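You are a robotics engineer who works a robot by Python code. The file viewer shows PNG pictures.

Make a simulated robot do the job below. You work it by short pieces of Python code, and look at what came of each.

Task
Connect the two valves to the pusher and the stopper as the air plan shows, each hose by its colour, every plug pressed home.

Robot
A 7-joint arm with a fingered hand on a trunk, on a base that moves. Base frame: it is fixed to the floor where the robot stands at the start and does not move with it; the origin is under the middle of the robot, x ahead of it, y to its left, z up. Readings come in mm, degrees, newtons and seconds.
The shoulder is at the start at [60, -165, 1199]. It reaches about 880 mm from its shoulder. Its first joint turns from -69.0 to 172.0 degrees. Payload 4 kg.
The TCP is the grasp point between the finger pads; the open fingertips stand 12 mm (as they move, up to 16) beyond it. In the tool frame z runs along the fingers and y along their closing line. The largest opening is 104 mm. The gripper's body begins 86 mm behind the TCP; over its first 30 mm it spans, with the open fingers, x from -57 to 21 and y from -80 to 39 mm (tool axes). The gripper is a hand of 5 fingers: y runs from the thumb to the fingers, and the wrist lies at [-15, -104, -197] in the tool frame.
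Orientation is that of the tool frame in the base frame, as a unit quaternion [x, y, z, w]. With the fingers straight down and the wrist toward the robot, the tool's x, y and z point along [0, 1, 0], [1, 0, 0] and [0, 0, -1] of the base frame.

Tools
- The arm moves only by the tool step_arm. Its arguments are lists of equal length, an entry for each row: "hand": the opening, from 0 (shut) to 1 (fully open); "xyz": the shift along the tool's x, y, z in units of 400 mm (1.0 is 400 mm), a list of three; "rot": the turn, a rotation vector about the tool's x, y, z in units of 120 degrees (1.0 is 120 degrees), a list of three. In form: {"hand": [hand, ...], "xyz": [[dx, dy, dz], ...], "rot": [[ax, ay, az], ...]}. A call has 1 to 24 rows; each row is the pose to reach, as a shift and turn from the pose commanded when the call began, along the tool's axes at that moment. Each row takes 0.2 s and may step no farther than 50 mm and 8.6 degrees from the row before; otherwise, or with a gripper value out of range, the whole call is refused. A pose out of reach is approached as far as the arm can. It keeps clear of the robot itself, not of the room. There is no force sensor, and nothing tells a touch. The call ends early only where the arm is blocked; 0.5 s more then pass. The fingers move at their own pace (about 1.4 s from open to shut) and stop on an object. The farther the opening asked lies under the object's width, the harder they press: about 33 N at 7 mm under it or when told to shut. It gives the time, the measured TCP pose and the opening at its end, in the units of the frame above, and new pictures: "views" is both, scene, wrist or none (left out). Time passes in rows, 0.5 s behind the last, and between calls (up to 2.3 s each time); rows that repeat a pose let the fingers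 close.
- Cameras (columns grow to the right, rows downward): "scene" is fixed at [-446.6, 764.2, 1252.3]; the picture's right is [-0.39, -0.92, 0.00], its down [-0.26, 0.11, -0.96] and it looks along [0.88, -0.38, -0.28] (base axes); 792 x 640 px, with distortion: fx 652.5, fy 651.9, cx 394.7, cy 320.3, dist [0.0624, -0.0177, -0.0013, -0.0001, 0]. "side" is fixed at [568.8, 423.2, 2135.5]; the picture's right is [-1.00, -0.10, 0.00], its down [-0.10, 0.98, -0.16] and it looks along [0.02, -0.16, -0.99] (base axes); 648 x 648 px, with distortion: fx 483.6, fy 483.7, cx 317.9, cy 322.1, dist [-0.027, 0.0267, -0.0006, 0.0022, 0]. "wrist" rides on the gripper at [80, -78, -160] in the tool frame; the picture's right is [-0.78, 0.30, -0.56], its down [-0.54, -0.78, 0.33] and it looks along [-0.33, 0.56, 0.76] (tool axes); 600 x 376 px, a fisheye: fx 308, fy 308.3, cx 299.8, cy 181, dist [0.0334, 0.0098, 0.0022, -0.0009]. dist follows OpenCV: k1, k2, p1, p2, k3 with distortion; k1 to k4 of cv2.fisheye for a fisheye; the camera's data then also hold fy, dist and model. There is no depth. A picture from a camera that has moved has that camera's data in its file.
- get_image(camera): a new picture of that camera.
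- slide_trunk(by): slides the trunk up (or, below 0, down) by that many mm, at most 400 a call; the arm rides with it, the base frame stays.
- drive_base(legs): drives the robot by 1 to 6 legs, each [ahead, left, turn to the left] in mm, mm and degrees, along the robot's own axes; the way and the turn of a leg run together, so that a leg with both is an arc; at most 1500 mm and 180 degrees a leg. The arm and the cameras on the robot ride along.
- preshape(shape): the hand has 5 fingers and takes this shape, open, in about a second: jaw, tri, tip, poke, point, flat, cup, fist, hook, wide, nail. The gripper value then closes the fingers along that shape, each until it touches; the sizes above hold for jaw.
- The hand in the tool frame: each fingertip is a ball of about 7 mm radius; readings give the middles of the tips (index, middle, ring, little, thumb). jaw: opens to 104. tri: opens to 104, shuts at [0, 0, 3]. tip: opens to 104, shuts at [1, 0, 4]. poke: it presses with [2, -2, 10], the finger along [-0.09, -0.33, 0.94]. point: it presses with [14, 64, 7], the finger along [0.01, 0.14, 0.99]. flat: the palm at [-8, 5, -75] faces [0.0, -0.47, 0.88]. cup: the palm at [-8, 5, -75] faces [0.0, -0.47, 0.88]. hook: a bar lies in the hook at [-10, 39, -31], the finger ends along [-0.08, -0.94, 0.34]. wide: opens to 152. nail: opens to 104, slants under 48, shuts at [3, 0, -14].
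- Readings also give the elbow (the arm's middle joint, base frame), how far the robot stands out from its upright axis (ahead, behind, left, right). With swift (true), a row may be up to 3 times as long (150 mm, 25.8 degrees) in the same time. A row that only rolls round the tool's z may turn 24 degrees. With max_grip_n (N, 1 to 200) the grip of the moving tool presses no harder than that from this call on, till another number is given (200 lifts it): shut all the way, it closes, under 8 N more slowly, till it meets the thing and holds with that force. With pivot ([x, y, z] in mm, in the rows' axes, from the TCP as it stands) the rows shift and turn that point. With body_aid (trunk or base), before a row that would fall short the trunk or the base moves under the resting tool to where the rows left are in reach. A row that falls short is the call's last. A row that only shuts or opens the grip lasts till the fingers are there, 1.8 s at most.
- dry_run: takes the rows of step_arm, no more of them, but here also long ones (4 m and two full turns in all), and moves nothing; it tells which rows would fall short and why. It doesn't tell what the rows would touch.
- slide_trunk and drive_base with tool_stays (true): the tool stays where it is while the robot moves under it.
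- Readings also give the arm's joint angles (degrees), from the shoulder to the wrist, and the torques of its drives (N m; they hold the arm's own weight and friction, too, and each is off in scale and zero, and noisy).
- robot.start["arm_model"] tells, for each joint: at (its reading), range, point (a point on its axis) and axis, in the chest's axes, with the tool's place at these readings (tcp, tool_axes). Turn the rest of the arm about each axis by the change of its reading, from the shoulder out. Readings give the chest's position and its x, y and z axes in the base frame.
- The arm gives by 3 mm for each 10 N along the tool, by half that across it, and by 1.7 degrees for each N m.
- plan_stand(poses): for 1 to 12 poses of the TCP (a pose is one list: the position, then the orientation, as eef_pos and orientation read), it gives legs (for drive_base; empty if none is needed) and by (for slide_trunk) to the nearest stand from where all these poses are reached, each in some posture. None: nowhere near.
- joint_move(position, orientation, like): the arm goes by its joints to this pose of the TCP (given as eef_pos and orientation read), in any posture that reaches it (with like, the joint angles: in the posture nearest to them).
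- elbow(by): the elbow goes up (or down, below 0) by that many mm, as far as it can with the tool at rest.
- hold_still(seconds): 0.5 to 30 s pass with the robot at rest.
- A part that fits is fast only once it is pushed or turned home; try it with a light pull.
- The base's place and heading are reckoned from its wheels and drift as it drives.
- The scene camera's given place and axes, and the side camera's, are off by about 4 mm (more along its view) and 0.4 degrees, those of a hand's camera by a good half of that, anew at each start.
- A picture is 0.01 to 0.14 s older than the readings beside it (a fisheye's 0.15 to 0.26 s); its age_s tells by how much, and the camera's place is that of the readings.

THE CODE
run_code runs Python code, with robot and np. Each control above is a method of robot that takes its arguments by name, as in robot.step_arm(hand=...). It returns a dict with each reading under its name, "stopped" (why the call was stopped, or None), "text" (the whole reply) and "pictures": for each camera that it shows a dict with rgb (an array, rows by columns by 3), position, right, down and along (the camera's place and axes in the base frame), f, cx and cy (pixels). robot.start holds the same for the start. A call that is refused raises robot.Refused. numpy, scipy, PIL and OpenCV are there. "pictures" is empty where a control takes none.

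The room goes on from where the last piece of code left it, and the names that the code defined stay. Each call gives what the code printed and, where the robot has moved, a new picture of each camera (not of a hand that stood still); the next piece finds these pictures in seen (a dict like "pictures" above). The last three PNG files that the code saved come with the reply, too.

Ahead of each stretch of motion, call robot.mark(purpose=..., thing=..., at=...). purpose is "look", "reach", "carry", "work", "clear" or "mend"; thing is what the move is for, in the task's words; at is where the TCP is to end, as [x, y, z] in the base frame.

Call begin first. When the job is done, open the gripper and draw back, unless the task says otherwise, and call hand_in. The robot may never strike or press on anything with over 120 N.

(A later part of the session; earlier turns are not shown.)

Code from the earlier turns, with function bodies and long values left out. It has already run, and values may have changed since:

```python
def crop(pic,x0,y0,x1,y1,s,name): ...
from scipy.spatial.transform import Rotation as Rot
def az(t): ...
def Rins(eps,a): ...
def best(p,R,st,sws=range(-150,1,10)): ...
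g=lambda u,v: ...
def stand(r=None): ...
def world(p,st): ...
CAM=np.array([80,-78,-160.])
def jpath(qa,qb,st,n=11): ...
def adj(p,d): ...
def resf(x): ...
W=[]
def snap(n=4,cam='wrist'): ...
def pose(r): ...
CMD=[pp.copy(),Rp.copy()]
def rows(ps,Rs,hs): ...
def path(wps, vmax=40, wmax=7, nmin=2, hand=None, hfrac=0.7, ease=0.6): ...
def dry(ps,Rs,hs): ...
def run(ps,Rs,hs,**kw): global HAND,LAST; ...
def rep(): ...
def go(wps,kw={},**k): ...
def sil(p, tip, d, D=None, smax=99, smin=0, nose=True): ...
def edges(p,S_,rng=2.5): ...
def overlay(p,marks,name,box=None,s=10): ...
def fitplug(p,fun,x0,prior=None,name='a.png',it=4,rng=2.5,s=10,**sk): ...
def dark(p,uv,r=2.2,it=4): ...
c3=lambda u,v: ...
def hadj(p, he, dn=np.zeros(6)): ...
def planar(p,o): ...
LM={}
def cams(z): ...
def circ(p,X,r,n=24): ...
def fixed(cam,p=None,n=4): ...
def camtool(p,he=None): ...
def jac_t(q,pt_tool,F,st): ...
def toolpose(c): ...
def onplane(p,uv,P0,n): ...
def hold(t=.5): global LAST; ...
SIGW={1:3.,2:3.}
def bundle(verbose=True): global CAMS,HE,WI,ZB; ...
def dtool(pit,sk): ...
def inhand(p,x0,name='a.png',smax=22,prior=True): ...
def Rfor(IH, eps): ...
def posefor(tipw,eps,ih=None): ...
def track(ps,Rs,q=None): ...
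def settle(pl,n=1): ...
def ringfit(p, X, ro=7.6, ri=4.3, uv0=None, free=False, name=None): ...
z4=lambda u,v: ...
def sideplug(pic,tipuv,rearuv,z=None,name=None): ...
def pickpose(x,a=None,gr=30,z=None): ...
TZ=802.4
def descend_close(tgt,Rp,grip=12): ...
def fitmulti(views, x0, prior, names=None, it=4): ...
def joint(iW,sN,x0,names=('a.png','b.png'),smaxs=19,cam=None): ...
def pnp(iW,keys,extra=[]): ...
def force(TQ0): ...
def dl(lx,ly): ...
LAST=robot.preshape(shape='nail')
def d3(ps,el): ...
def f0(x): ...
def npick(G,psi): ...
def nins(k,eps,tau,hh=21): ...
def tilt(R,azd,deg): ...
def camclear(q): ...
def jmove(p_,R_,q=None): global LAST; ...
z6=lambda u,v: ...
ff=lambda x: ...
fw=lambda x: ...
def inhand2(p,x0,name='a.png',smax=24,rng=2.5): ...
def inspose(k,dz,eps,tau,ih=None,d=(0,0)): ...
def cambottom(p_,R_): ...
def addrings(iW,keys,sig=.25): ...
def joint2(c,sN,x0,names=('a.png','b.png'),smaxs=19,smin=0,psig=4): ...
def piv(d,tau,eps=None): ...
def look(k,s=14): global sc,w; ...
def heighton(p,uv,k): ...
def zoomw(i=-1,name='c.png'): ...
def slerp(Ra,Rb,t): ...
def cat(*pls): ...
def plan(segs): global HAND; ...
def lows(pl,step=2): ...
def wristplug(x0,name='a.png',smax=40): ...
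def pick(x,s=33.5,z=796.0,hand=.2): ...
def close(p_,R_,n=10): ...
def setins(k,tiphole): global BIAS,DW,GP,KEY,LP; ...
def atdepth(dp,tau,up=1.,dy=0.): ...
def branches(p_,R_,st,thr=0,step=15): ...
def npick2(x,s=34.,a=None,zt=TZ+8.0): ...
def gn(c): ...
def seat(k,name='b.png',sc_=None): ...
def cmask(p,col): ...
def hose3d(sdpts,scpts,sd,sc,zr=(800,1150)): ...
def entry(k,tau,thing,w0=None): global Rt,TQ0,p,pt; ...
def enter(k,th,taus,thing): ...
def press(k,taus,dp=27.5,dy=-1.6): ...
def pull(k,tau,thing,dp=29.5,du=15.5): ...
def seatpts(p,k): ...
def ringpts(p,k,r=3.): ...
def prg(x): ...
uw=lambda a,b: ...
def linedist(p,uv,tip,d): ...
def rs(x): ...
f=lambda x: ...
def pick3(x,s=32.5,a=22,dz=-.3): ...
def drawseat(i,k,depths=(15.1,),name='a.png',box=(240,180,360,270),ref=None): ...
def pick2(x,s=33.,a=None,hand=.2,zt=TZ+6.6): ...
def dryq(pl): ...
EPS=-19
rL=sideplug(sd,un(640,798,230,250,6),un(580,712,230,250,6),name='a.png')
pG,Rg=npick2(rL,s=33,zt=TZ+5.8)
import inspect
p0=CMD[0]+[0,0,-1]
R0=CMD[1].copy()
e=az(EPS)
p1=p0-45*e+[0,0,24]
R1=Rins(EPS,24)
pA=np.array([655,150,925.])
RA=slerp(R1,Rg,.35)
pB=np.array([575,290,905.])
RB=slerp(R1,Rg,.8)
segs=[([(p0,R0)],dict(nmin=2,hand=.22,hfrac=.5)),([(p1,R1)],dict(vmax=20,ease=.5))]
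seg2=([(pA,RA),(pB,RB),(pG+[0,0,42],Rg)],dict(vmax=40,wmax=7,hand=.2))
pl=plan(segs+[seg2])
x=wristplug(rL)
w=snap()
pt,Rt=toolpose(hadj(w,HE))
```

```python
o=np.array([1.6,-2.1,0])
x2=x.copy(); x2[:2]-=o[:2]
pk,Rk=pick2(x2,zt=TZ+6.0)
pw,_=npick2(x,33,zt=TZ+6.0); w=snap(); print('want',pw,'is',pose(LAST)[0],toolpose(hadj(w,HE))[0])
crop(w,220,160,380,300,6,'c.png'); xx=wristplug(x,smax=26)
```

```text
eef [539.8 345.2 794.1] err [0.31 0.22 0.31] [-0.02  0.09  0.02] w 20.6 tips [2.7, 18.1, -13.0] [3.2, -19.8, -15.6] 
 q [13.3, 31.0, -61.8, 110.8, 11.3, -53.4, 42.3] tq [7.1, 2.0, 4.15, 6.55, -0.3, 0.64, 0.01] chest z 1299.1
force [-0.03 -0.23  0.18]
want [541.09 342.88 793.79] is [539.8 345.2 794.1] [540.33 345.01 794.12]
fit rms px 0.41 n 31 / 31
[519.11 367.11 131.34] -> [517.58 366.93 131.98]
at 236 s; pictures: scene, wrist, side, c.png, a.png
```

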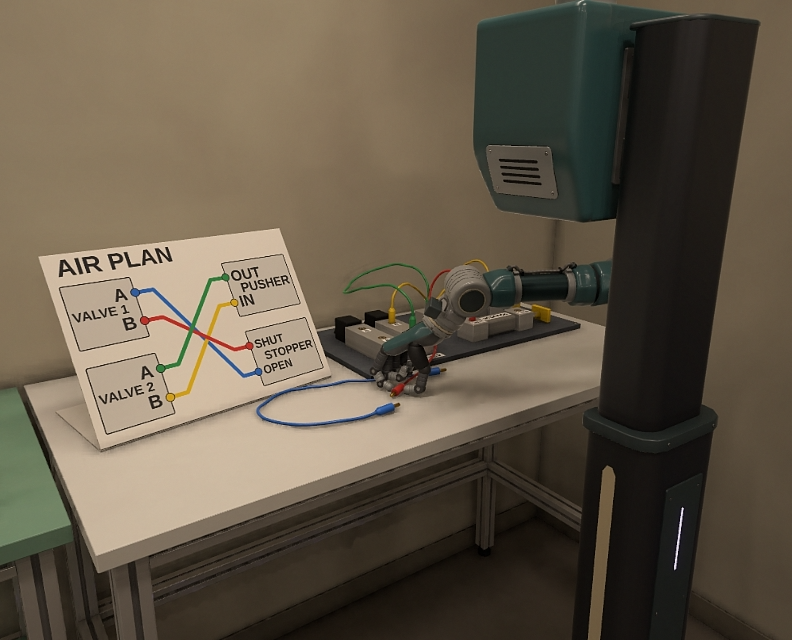

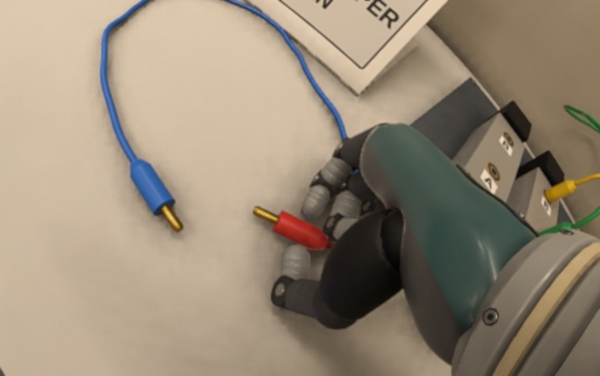

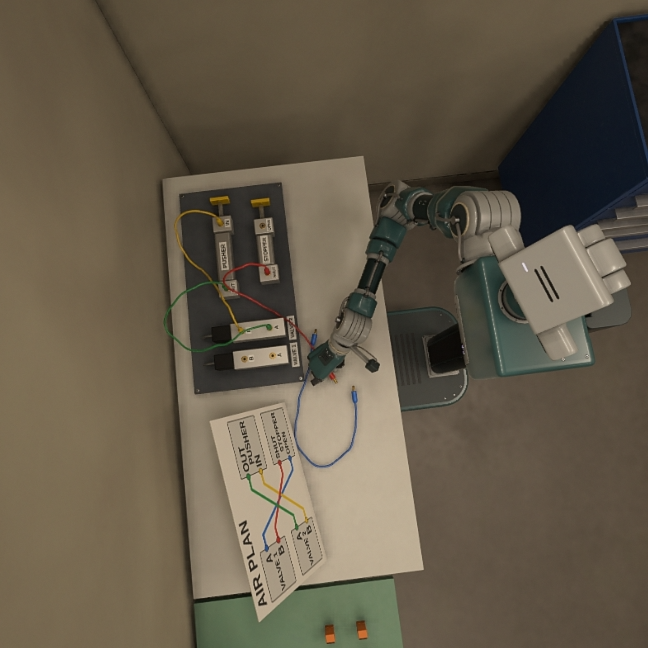

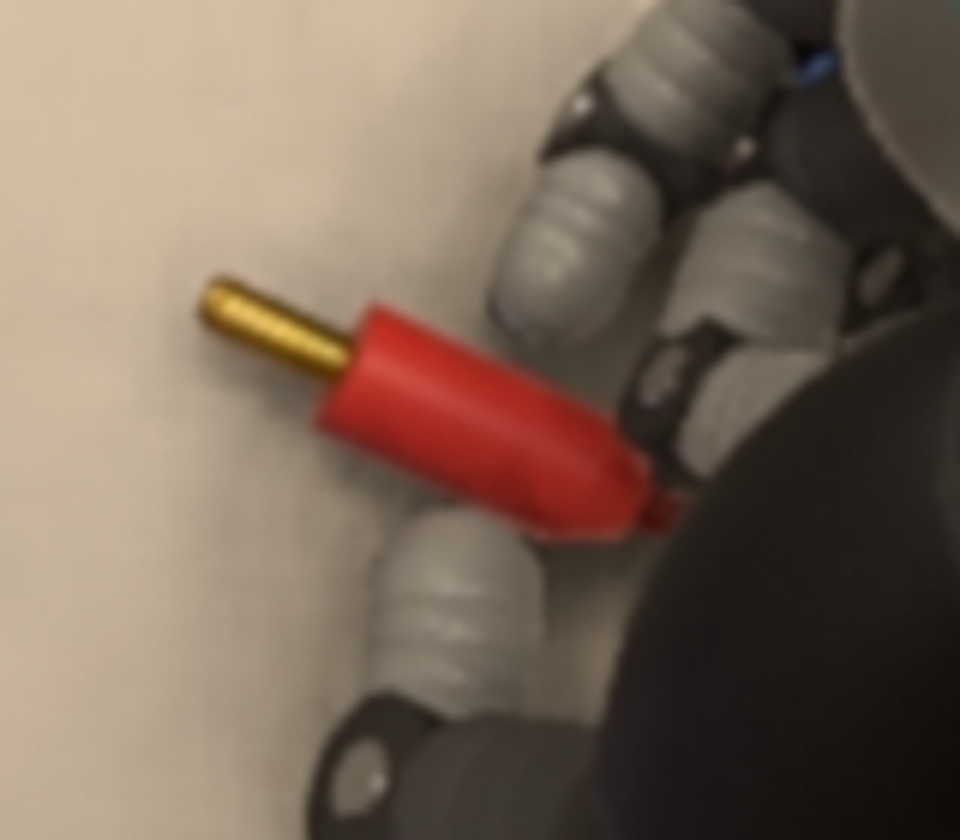

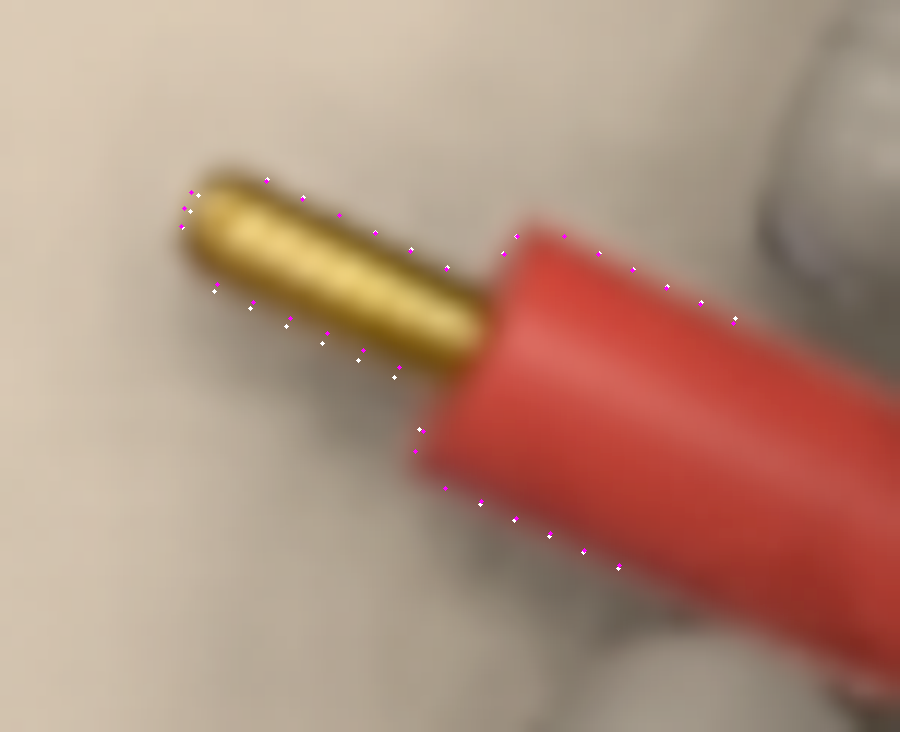

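```python
pt,Rt=toolpose(hadj(W[-1],HE)); pw,Rw=npick2(xx,33,zt=TZ+6.0); d=pw-pt; d[2]=0; print(d)
run(*settle(path([(CMD[0]+d,CMD[1])],nmin=1),0)); 
close(CMD[0].copy(),CMD[1].copy()); w=snap(); crop(w,220,160,380,300,6,'c.png')
IH=inhand2(W[-1],[35,-1.3,-6,11,0],smax=26)
```

```text
[-0.5  -2.06  0.  ]
eef [539.3 343.2 794.5] err [0.31 0.27 0.71] [-0.03  0.1  -0.08] w 20.4 tips [2.7, 18.1, -13.0] [3.2, -19.8, -15.6] 
 q [13.0, 31.3, -61.7, 110.9, 11.2, -53.1, 42.3] tq [6.94, 2.0, 3.97, 6.36, -0.16, 0.46, -0.09] chest z 1299.1
eef [538.9 342.7 792.2] err [-0.09 -0.23 -0.99] [-0.03  0.1  -0.08] w 9.0 tips [2.9, 10.3, -14.2] [2.4, -13.5, -15.8] 
 q [12.9, 31.3, -61.7, 110.9, 11.1, -53.1, 42.3] tq [7.25, 2.12, 4.06, 6.61, -0.21, 0.61, -0.03] chest z 1299.1
fit rms px 0.25 n 31 / 31
in hand [34.49 -0.82 -6.05 16.97 -0.79] at the tips [  2.8   -0.36 -15.72]
at 239 s; pictures: scene, wrist, side, c.png, a.png
```

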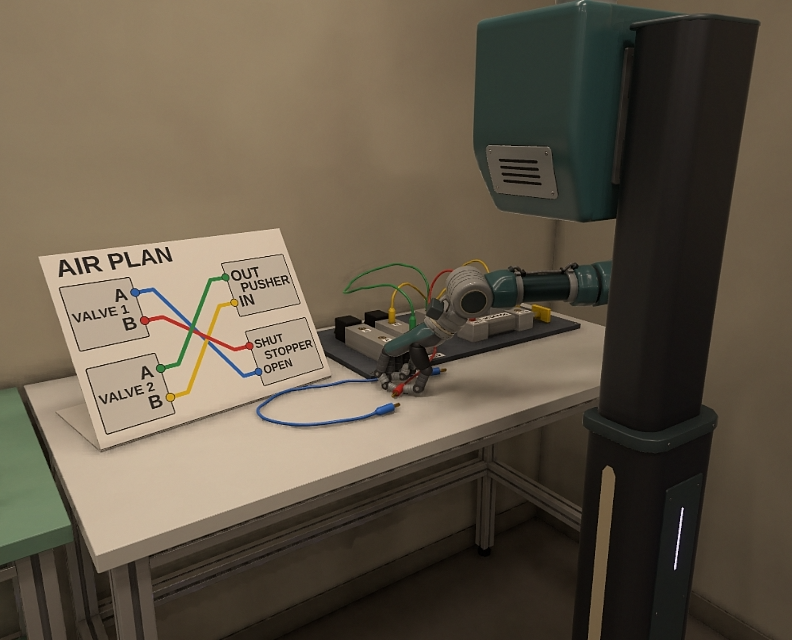

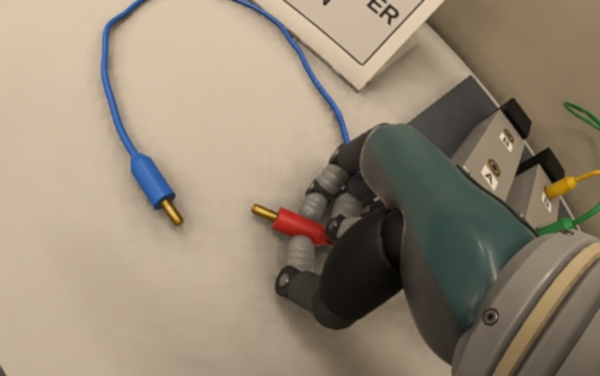

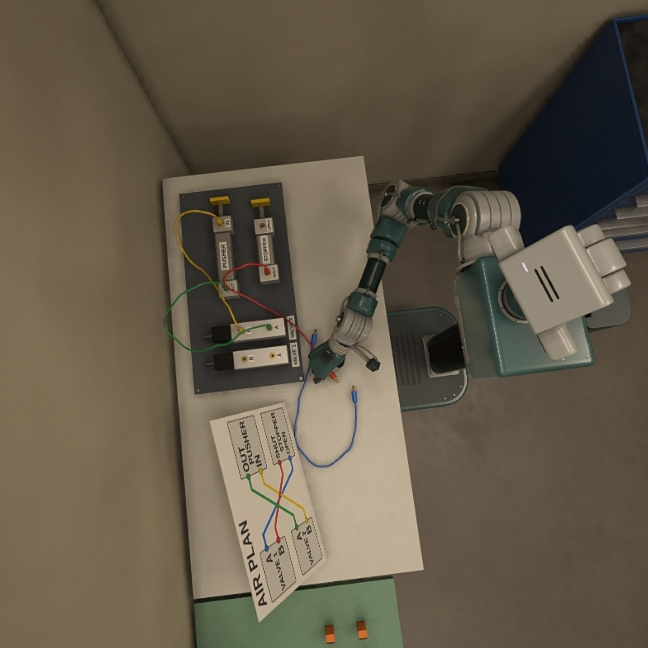

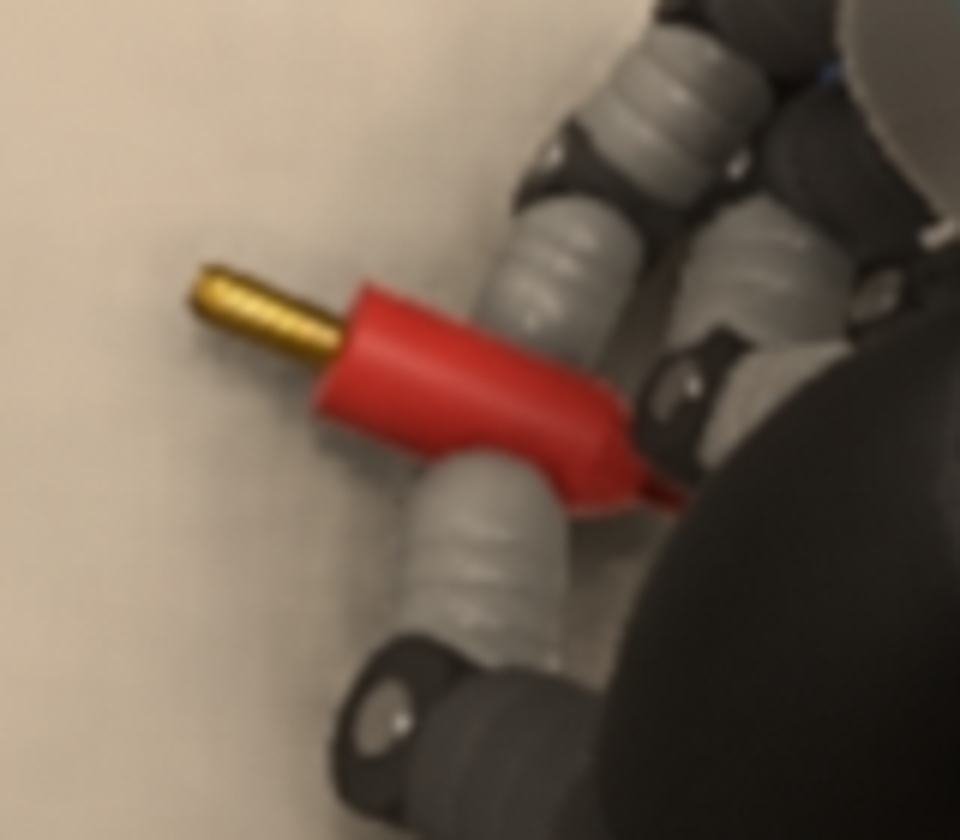

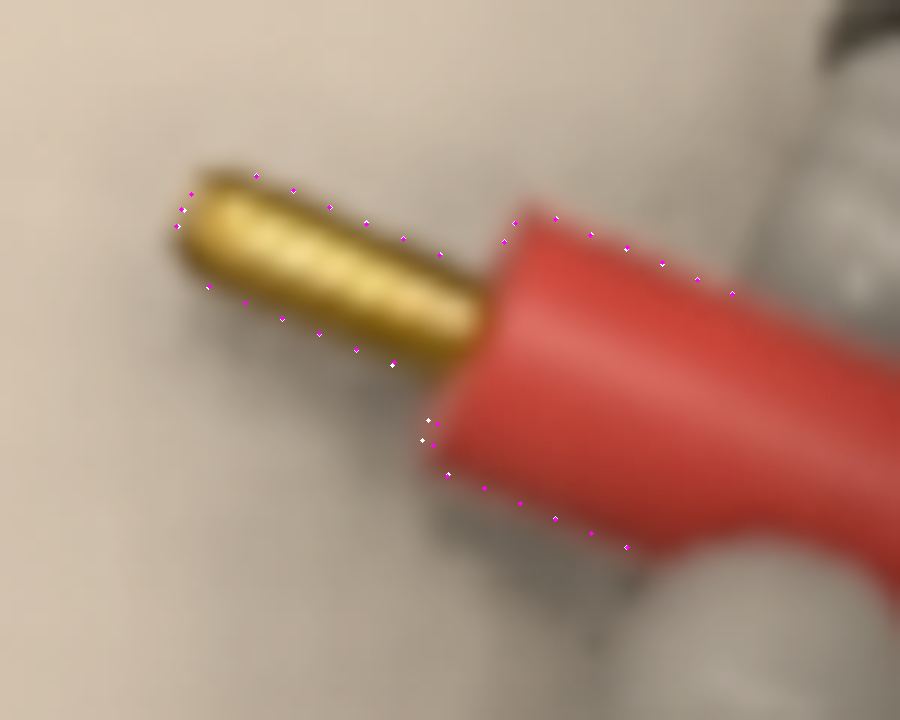

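```python
EPS=-8; k='V1B'; IH0=IH.copy(); IH[:]=[34.6,-.9,-7.5,14,-.8]
ph,Rh=inspose(k,36,EPS,23); print(ph)
segL=([(CMD[0]+[0,0,28],CMD[1])],dict(vmax=10,ease=.5))
wps=[(np.array([556,336,950.]),Rins(-42,100)),(np.array([620,325,1062.]),Rins(-24,95)),(np.array([725,324,1058.]),Rins(-11,74)),(np.array([776,328,985.]),Rins(EPS,42)),(ph,Rh)]
segC=(wps,dict(vmax=30,wmax=5,ease=.6))
pl=settle(plan([segL,segC]),2); print(len(pl[0]))
sub=tuple(a[1::2] for a in pl); print(dry(*sub)); lows(pl,3)
branches(ph,Rh,stand(),thr=5)
pe,Re=inspose(k,-15,EPS,19); branches(pe,Re,stand(),thr=5)
```

```text
[789.2  327.77 917.42]
33
every row is in reach
fingertips at the last pose, as now bent (base frame): [[777.0, 339.0, 920.0], [744.0, 330.0, 945.0], [743.0, 327.0, 964.0], [741.0, 326.0, 977.0], [772.0, 317.0, 921.0]]
tcp [539. 343. 821.] low [519. 328. 827.] cam [449. 327. 994.] 983
tcp [542. 341. 867.] low [522. 325. 872.] cam [ 451.  323. 1039.] 1028
tcp [552. 337. 933.] low [534. 320. 938.] cam [ 462.  315. 1105.] 1094
tcp [ 583.  329. 1022.] low [ 567.  310. 1028.] cam [ 491.  295. 1191.] 1180
tcp [ 642.  325. 1062.] low [ 630.  302. 1067.] cam [ 540.  279. 1222.] 1210
tcp [ 717.  324. 1059.] low [ 707.  300. 1063.] cam [ 587.  272. 1195.] 1183
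tcp [ 752.  325. 1039.] low [ 743.  302. 1041.] cam [ 593.  273. 1139.] 1127
tcp [772. 328. 997.] low [763. 304. 998.] cam [ 594.  275. 1056.] 1043
tcp [783. 328. 959.] low [774. 304. 959.] cam [596. 275. 981.] 966
tcp [788. 328. 925.] low [729. 268. 923.] cam [600. 275. 920.] 904
tcp [789. 328. 917.] low [729. 268. 913.] cam [602. 275. 906.] 890
L 458
   -120 [  81.   22. -134.   99.  -21.  -63.   55.] 12.8
   -120 [  81.   22. -134.   99.  159.   63. -125.] 5.0
   -105 [  71.   29. -120.   99.  -24.  -59.   43.] 27.1
   -105 [  71.   29. -120.   99.  156.   59. -137.] 8.4
   -90 [  60.   33. -104.   99.  -27.  -54.   30.] 43.3
   -90 [  60.   33. -104.   99.  153.   54. -150.] 10.7
   -75 [ 46.  34. -86.  99. -28. -48.  17.] 44.7
   -75 [  46.   34.  -86.   99.  152.   48. -163.] 8.8
   -60 [ 33.  31. -69.  99. -27. -43.   2.] 44.7
   -45 [ 22.  26. -54.  99. -24. -38. -14.] 44.7
   -45 [ 22.  26. -54.  99. 156.  38. 166.] 6.2
   -30 [ 14.  18. -40.  99. -18. -34. -33.] 41.4
   -15 [  7.   9. -29.  99.  -9. -31. -54.] 32.3
   0 [  3.  -1. -18.  99.   2. -30. -77.] 22.1
   15 [   0.  -12.   -8.   99.   12.  -32. -100.] 11.3
L 495
   -120 [  73.   18. -135.   90.  -28.  -66.   58.] 11.7
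   -120 [  73.   18. -135.   90.  152.   66. -122.] 11.7
   -105 [  64.   25. -121.   90.  -34.  -61.   48.] 25.9
   -105 [  64.   25. -121.   90.  146.   61. -132.] 17.8
   -90 [  54.   29. -105.   90.  -39.  -54.   37.] 41.6
   -90 [  54.   29. -105.   90.  141.   54. -143.] 22.5
   -75 [ 42.  30. -89.  90. -42. -47.  26.] 53.1
   -75 [  42.   30.  -89.   90.  138.   47. -154.] 18.5
   -60 [ 30.  28. -72.  90. -44. -40.  15.] 51.3
   -60 [  30.   28.  -72.   90.  136.   40. -165.] 6.9
   -45 [ 20.  24. -57.  90. -43. -32.   1.] 46.9
   -30 [ 12.  17. -43.  90. -38. -25. -16.] 40.2
   -30 [ 12.  17. -43.  90. 142.  25. 164.] 7.8
   -15 [  5.   9. -30.  90. -26. -19. -41.] 31.9
   -15 [  5.   9. -30.  90. 154.  19. 139.] 9.7
   0 [  1.  -0. -19.  90.  -2. -16. -76.] 22.6
   15 [  -1.  -10.   -8.   90.   23.  -18. -113.] 12.6
   15 [  -1.  -10.   -8.   90. -157.   18.   67.] 6.5
at 239 s; pictures: scene, wrist, side
```

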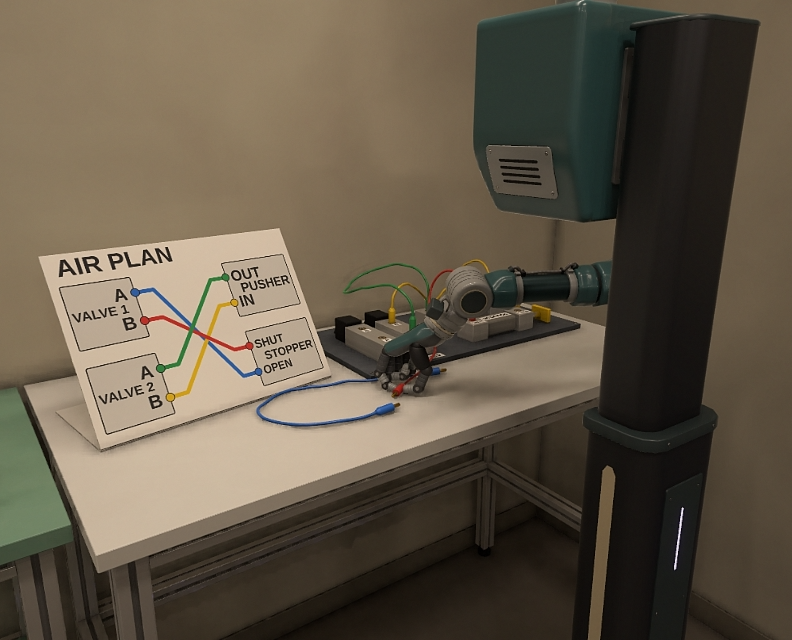

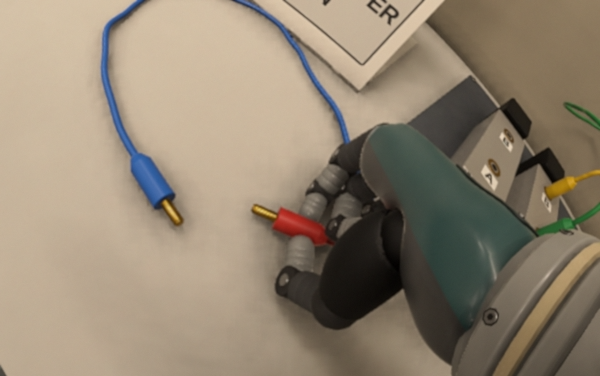

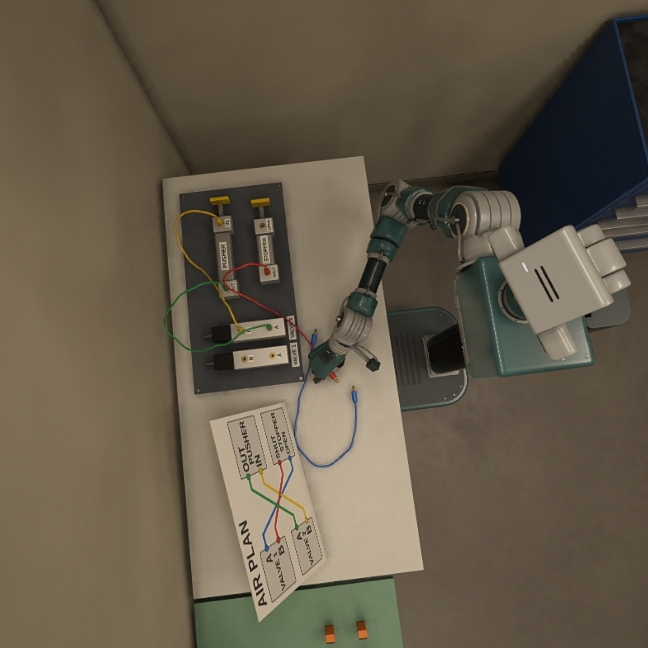

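```python
robot.mark(purpose='carry',thing='red hose plug to valve 1 B',at=ph.round().tolist())
segC1=(wps[:3],dict(vmax=30,wmax=5,ease=.7))
run(*plan([segL,segC1]))
w=snap(); crop(w,220,160,380,300,6,'c.png'); IH=inhand2(W[-1],IH,smax=26)
sC=fixed('scene',n=4); crop(sC,300,150,560,400,4,'b.png')
```

```text
eef [ 726.1  322.2 1058.1] err [ 1.1 -1.8  0.1] [-0.1  -0.28 -0.02] w 8.6 tips [3.8, 10.3, -13.1] [3.1, -13.0, -15.3] 
 q [54.1, 34.8, -53.4, 111.6, 55.7, -73.6, -10.3] tq [14.96, 2.17, 7.75, 3.43, -0.17, 0.68, 0.05] chest z 1298.5
fit rms px 0.19 n 31 / 31
in hand [35.63 -1.07 -8.3  11.91  0.14] at the tips [  2.8   -1.15 -15.23]
at 244 s; pictures: scene, wrist, side, c.png, a.png, b.png
```

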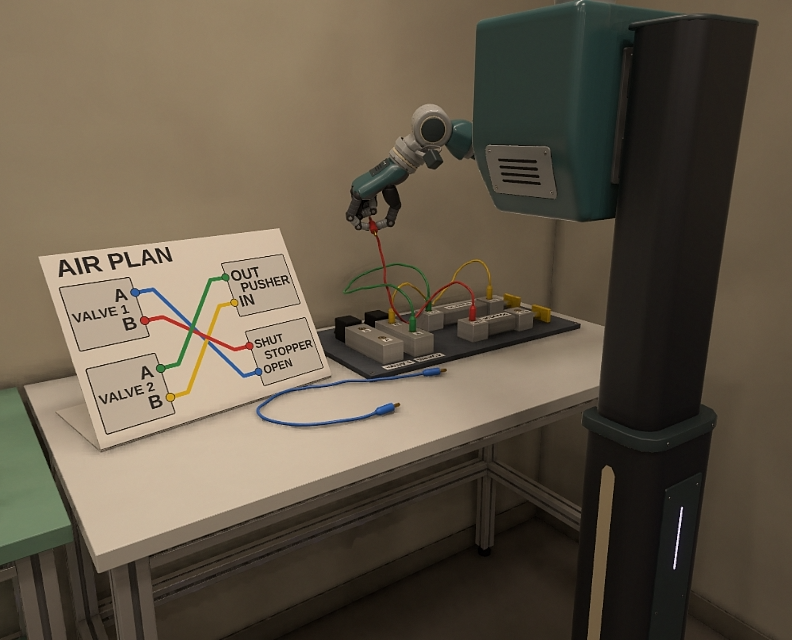

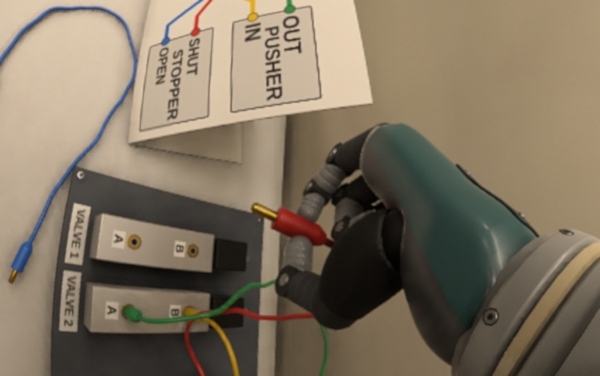

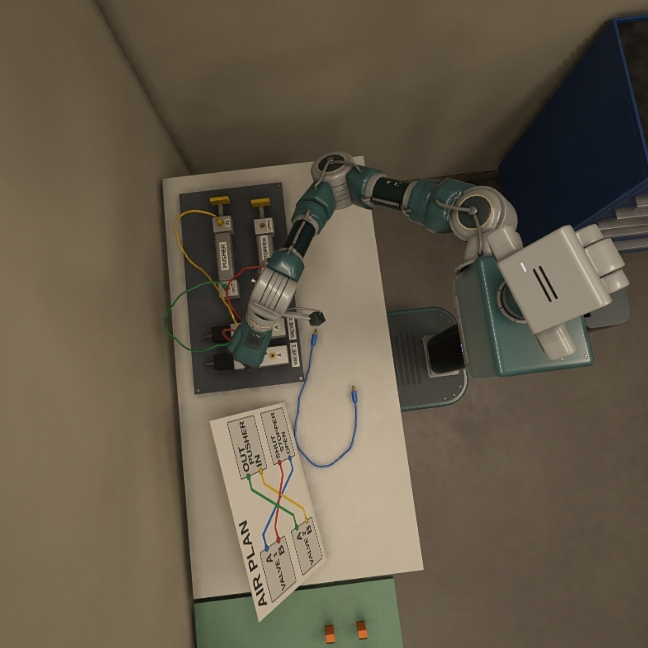

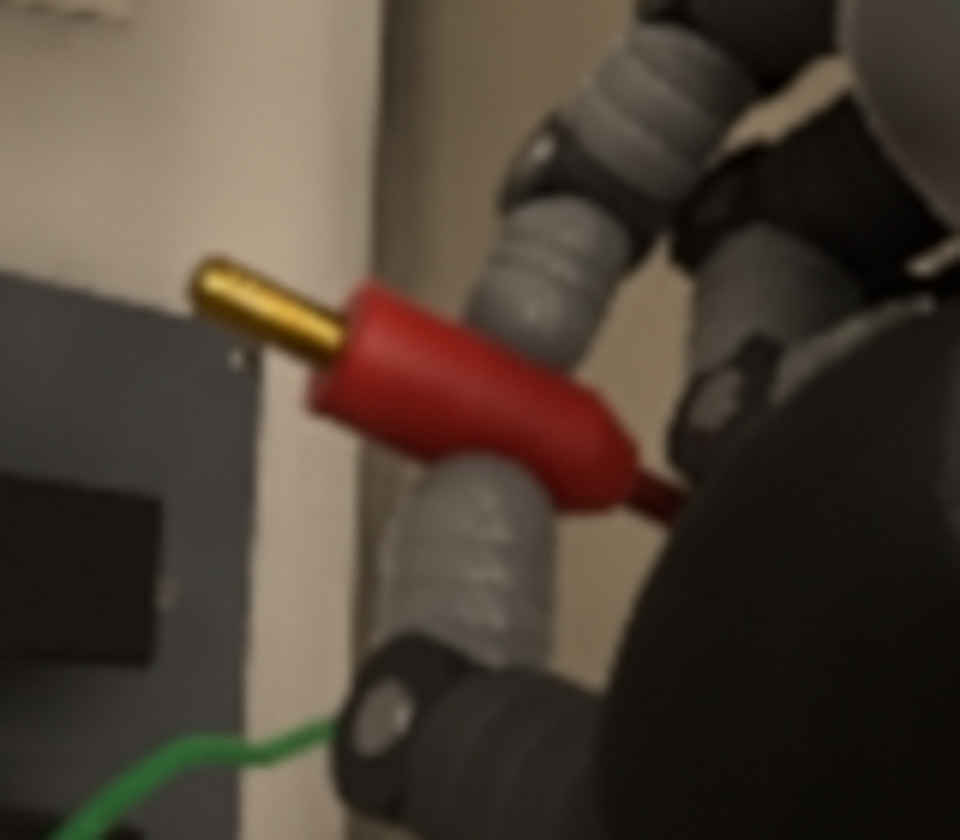

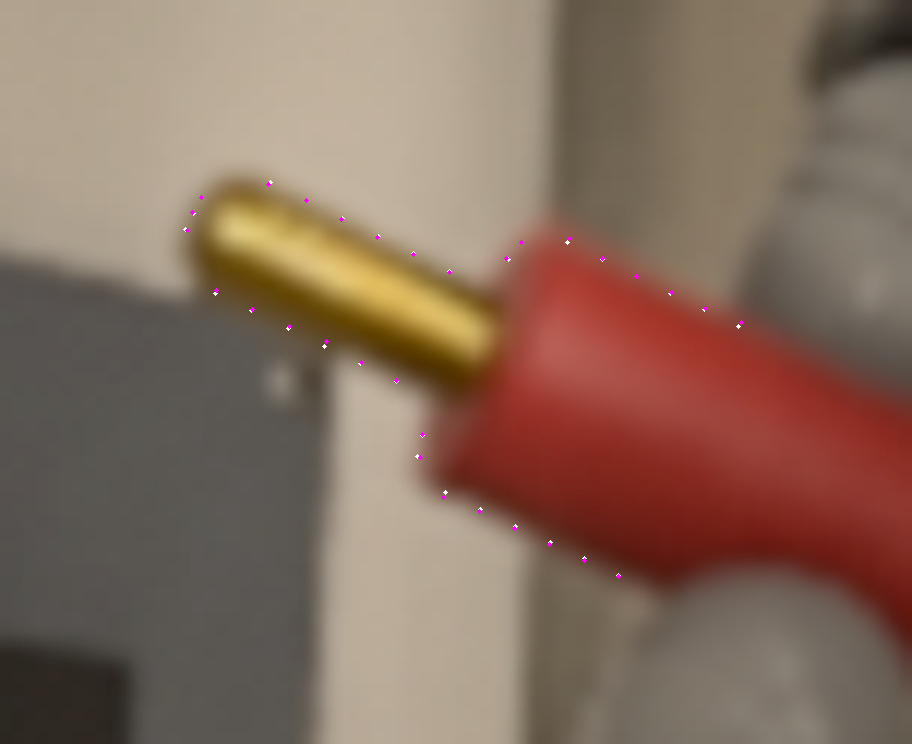

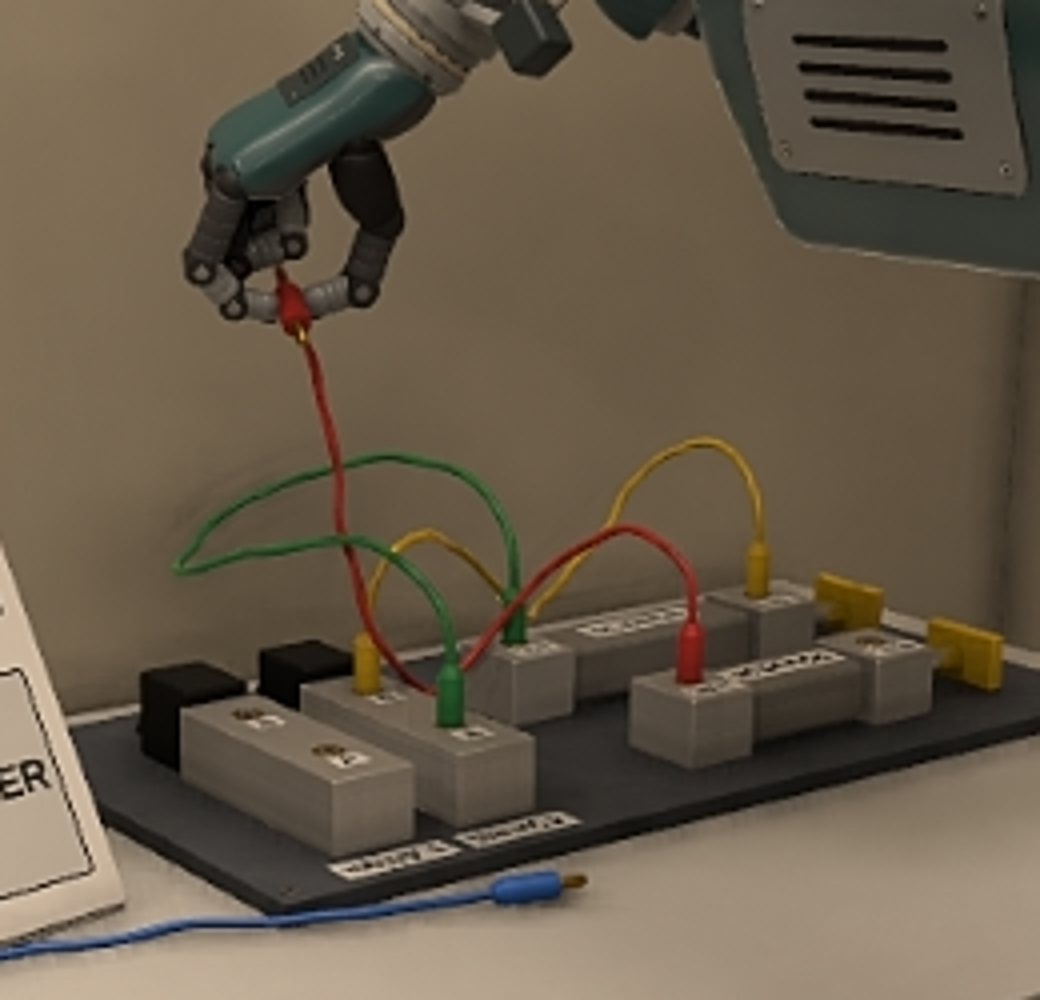

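```python
ph,Rh=inspose(k,36,EPS,23)
pl=settle(path([wps[3],(ph,Rh)],vmax=22,wmax=4.5,ease=.7),2); print(dryq(pl))
run(*pl)
w=snap(); iW=len(W)-1; SIGW[iW]=1.5
sC=fixed('scene',n=4); crop(sC,300,200,560,400,4,'b.png'); crop(w,120,100,400,330,4,'c.png')
```

```text
(True, 'every row is in reach\nfingertips at the last pose, as now bent (base frame): [[778.0, 340.0, 920.0], [740.0, 3')
eef [792.1 328.9 918. ] err [ 1.74  1.13 -0.06] [ 0.16 -0.04 -0.14] w 8.6 tips [3.8, 10.3, -13.1] [3.1, -13.0, -15.3] 
 q [28.5, 29.4, -62.3, 99.5, -25.6, -40.8, -4.6] tq [12.92, 1.87, 6.02, 6.07, -0.55, 0.26, -0.01] chest z 1299.5
at 248 s; pictures: scene, wrist, side, b.png, c.png
```

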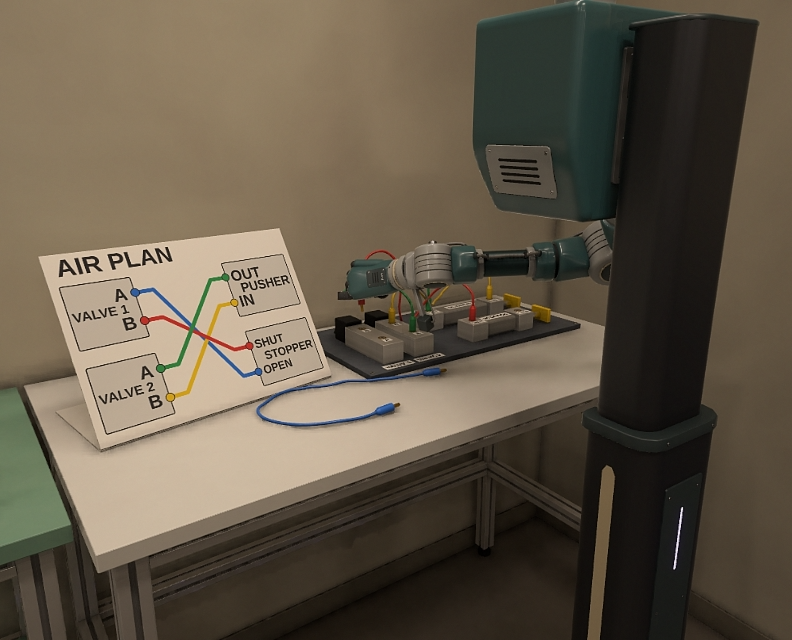

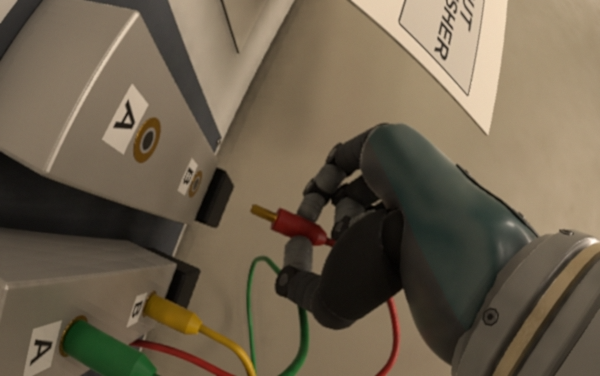

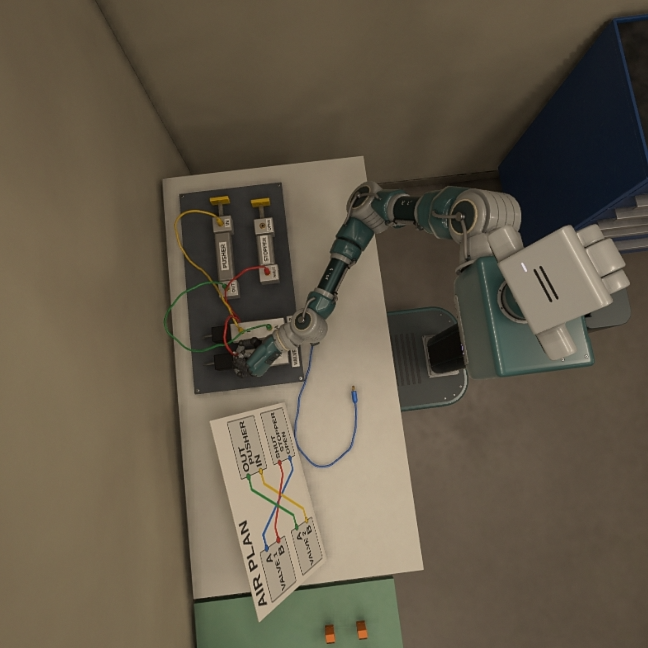

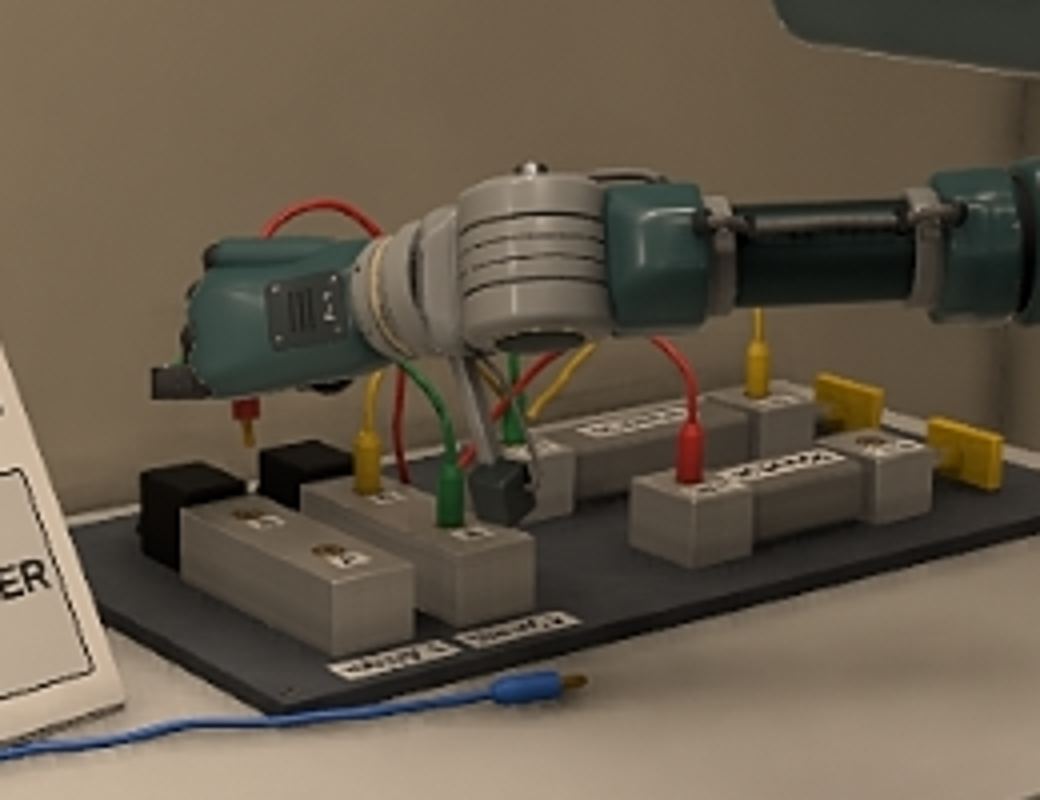

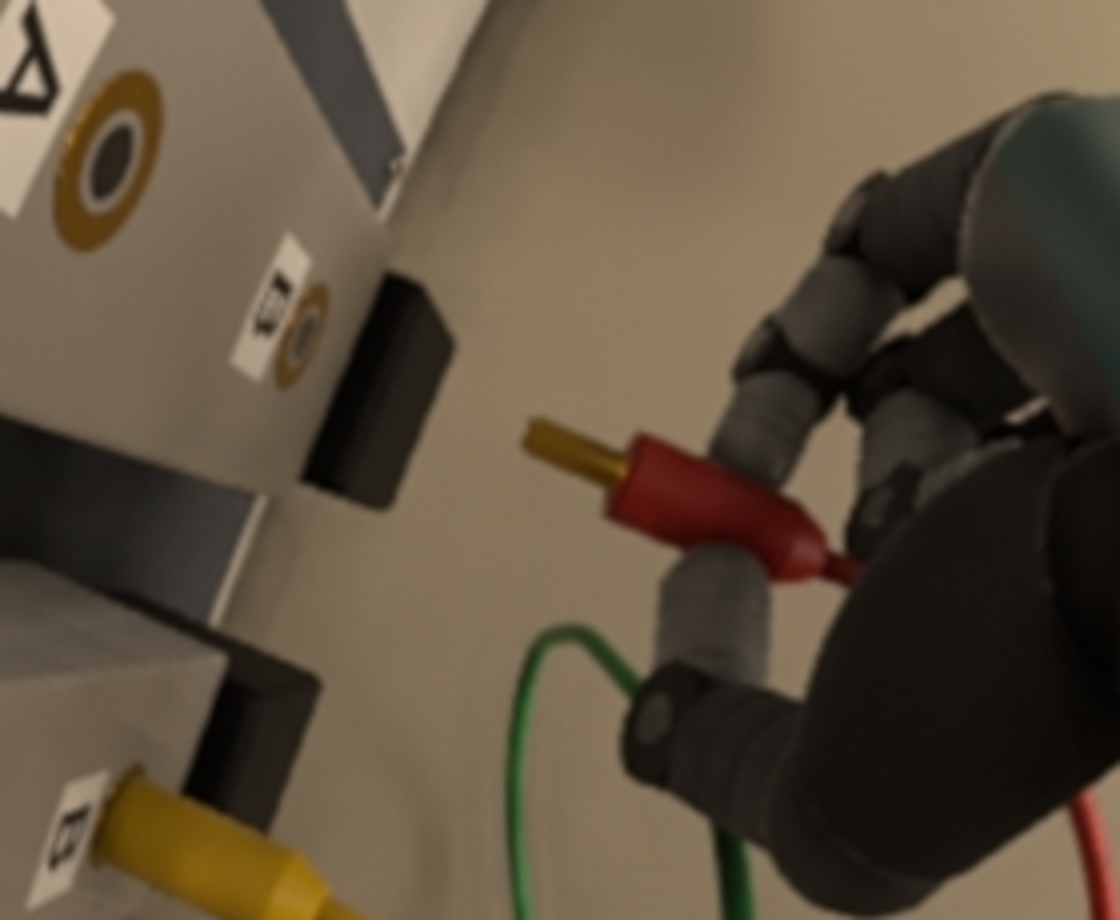

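```python
old=LM['V1B'].copy(); addrings(iW,['V1B','V1A']); bundle(False); print(LM['V1B'],LM['V1B']-old,LM['V1A'])
sN=fixed('scene',n=8); IH=inhand2(W[iW],IH,smax=26,name='c.png')
IH,tip,dw,pt,Rt=joint2(CAMS[iW],sN,IH,smaxs=19); off=(pt-CMD[0])*.5; print('off',off,'tip-hole',tip-LM[k])
```

```text
V1B ring-pred [1.49 0.26]
V1A ring-pred [2.4  0.81]
[768.86 329.77 852.53] [0.01 0.05 0.03] [695.39 313.97 852.46]
fit rms px 0.19 n 31 / 31
in hand [35.26 -2.28 -7.91 11.46 -2.79] at the tips [  2.8   -0.67 -14.49]
in hand [35.5  -2.78 -8.85 10.6  -3.32  0.1  -0.06] +- [0.22 0.39 0.79 1.48 0.76 0.4  0.27] at tips [  2.8   -0.85 -14.98] 
 tip [767.98 328.52 888.49] lean deg [-12.67  -1.36]
off [-0.08  0.14 -0.18] tip-hole [-0.88 -1.25 35.95]
at 248 s; pictures: c.png, a.png, b.png
```

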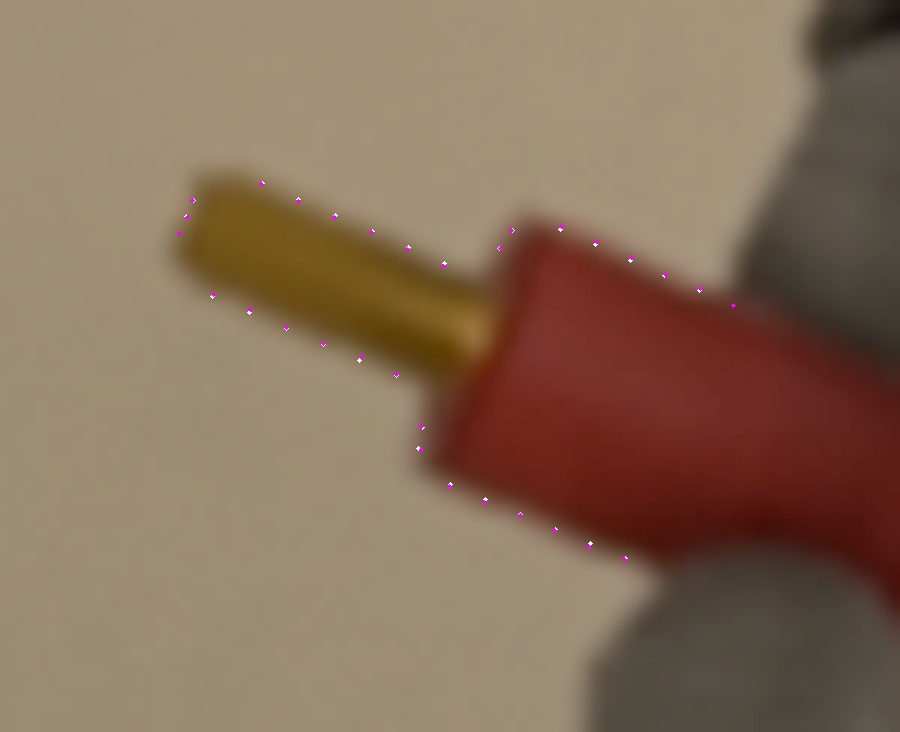

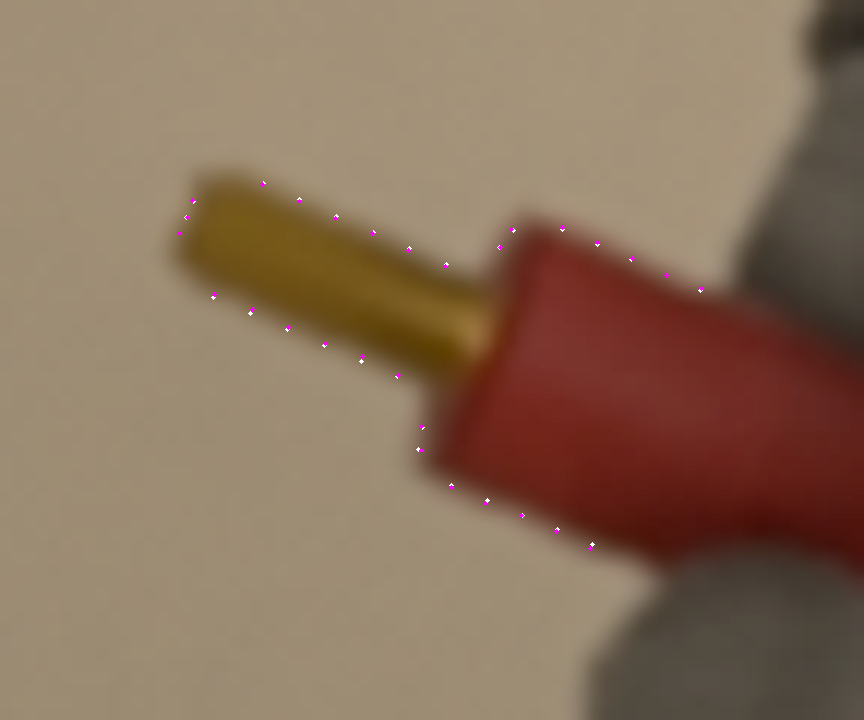

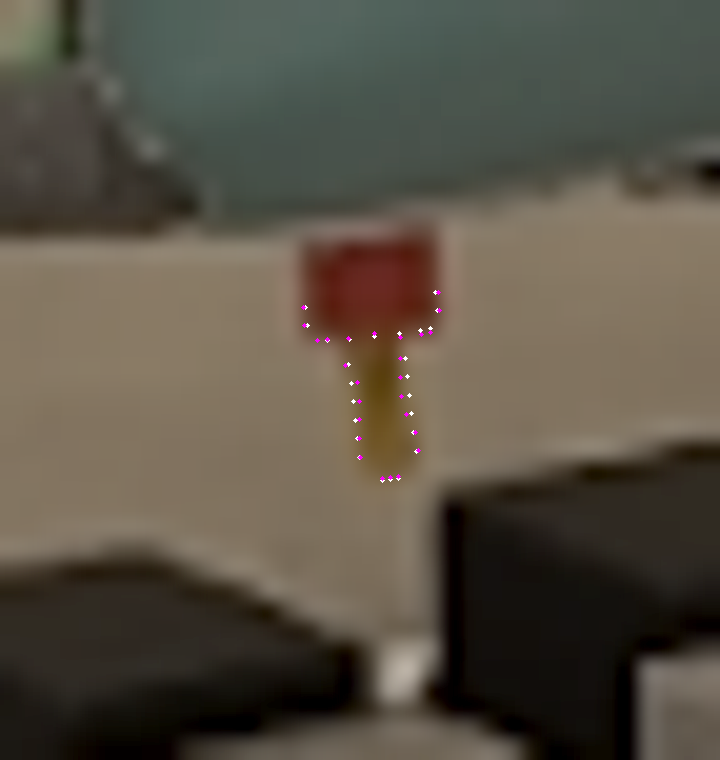

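```python
for dp,t in [(-2.2,11.5),(4,12.7),(6.5,13.5),(12.5,15.5),(15,16.5),(17,19.5)]:
    a,b=inspose(k,-dp,EPS,t); print(dp,t,round(cambottom(a,b),1),(a+b@CAM).round())
entry(k,11.5,'red hose plug to valve 1 B')
```

```text
-2.2 11.5 819.8 [603. 277. 841.]
4 12.7 817.3 [603. 277. 838.]
6.5 13.5 817.3 [603. 277. 838.]
12.5 15.5 817.6 [602. 277. 838.]
15 16.5 818.3 [602. 277. 838.]
17 19.5 825.8 [603. 277. 844.]
7 every row is in reach
fingertips at the  819.9545012595727 [592. 272. 840.]
eef [785.1 330.  887.1] err [ 0.17 -0.19 -0.84] [-0.12  0.22  0.19] w 9.0 tips [3.8, 10.3, -13.1] [4.9, -13.3, -16.0] 
 q [19.8, 24.3, -58.1, 90.8, -55.6, -33.7, 7.4] tq [11.12, 1.19, 4.84, 6.83, -0.51, -0.15, 0.01] chest z 1299.5
tip-hole [ 1.08 -1.16  2.2 ]
ring centre in the crop [433.99 428.28]
at 249 s; pictures: scene, wrist, side, a.png, c.png
```

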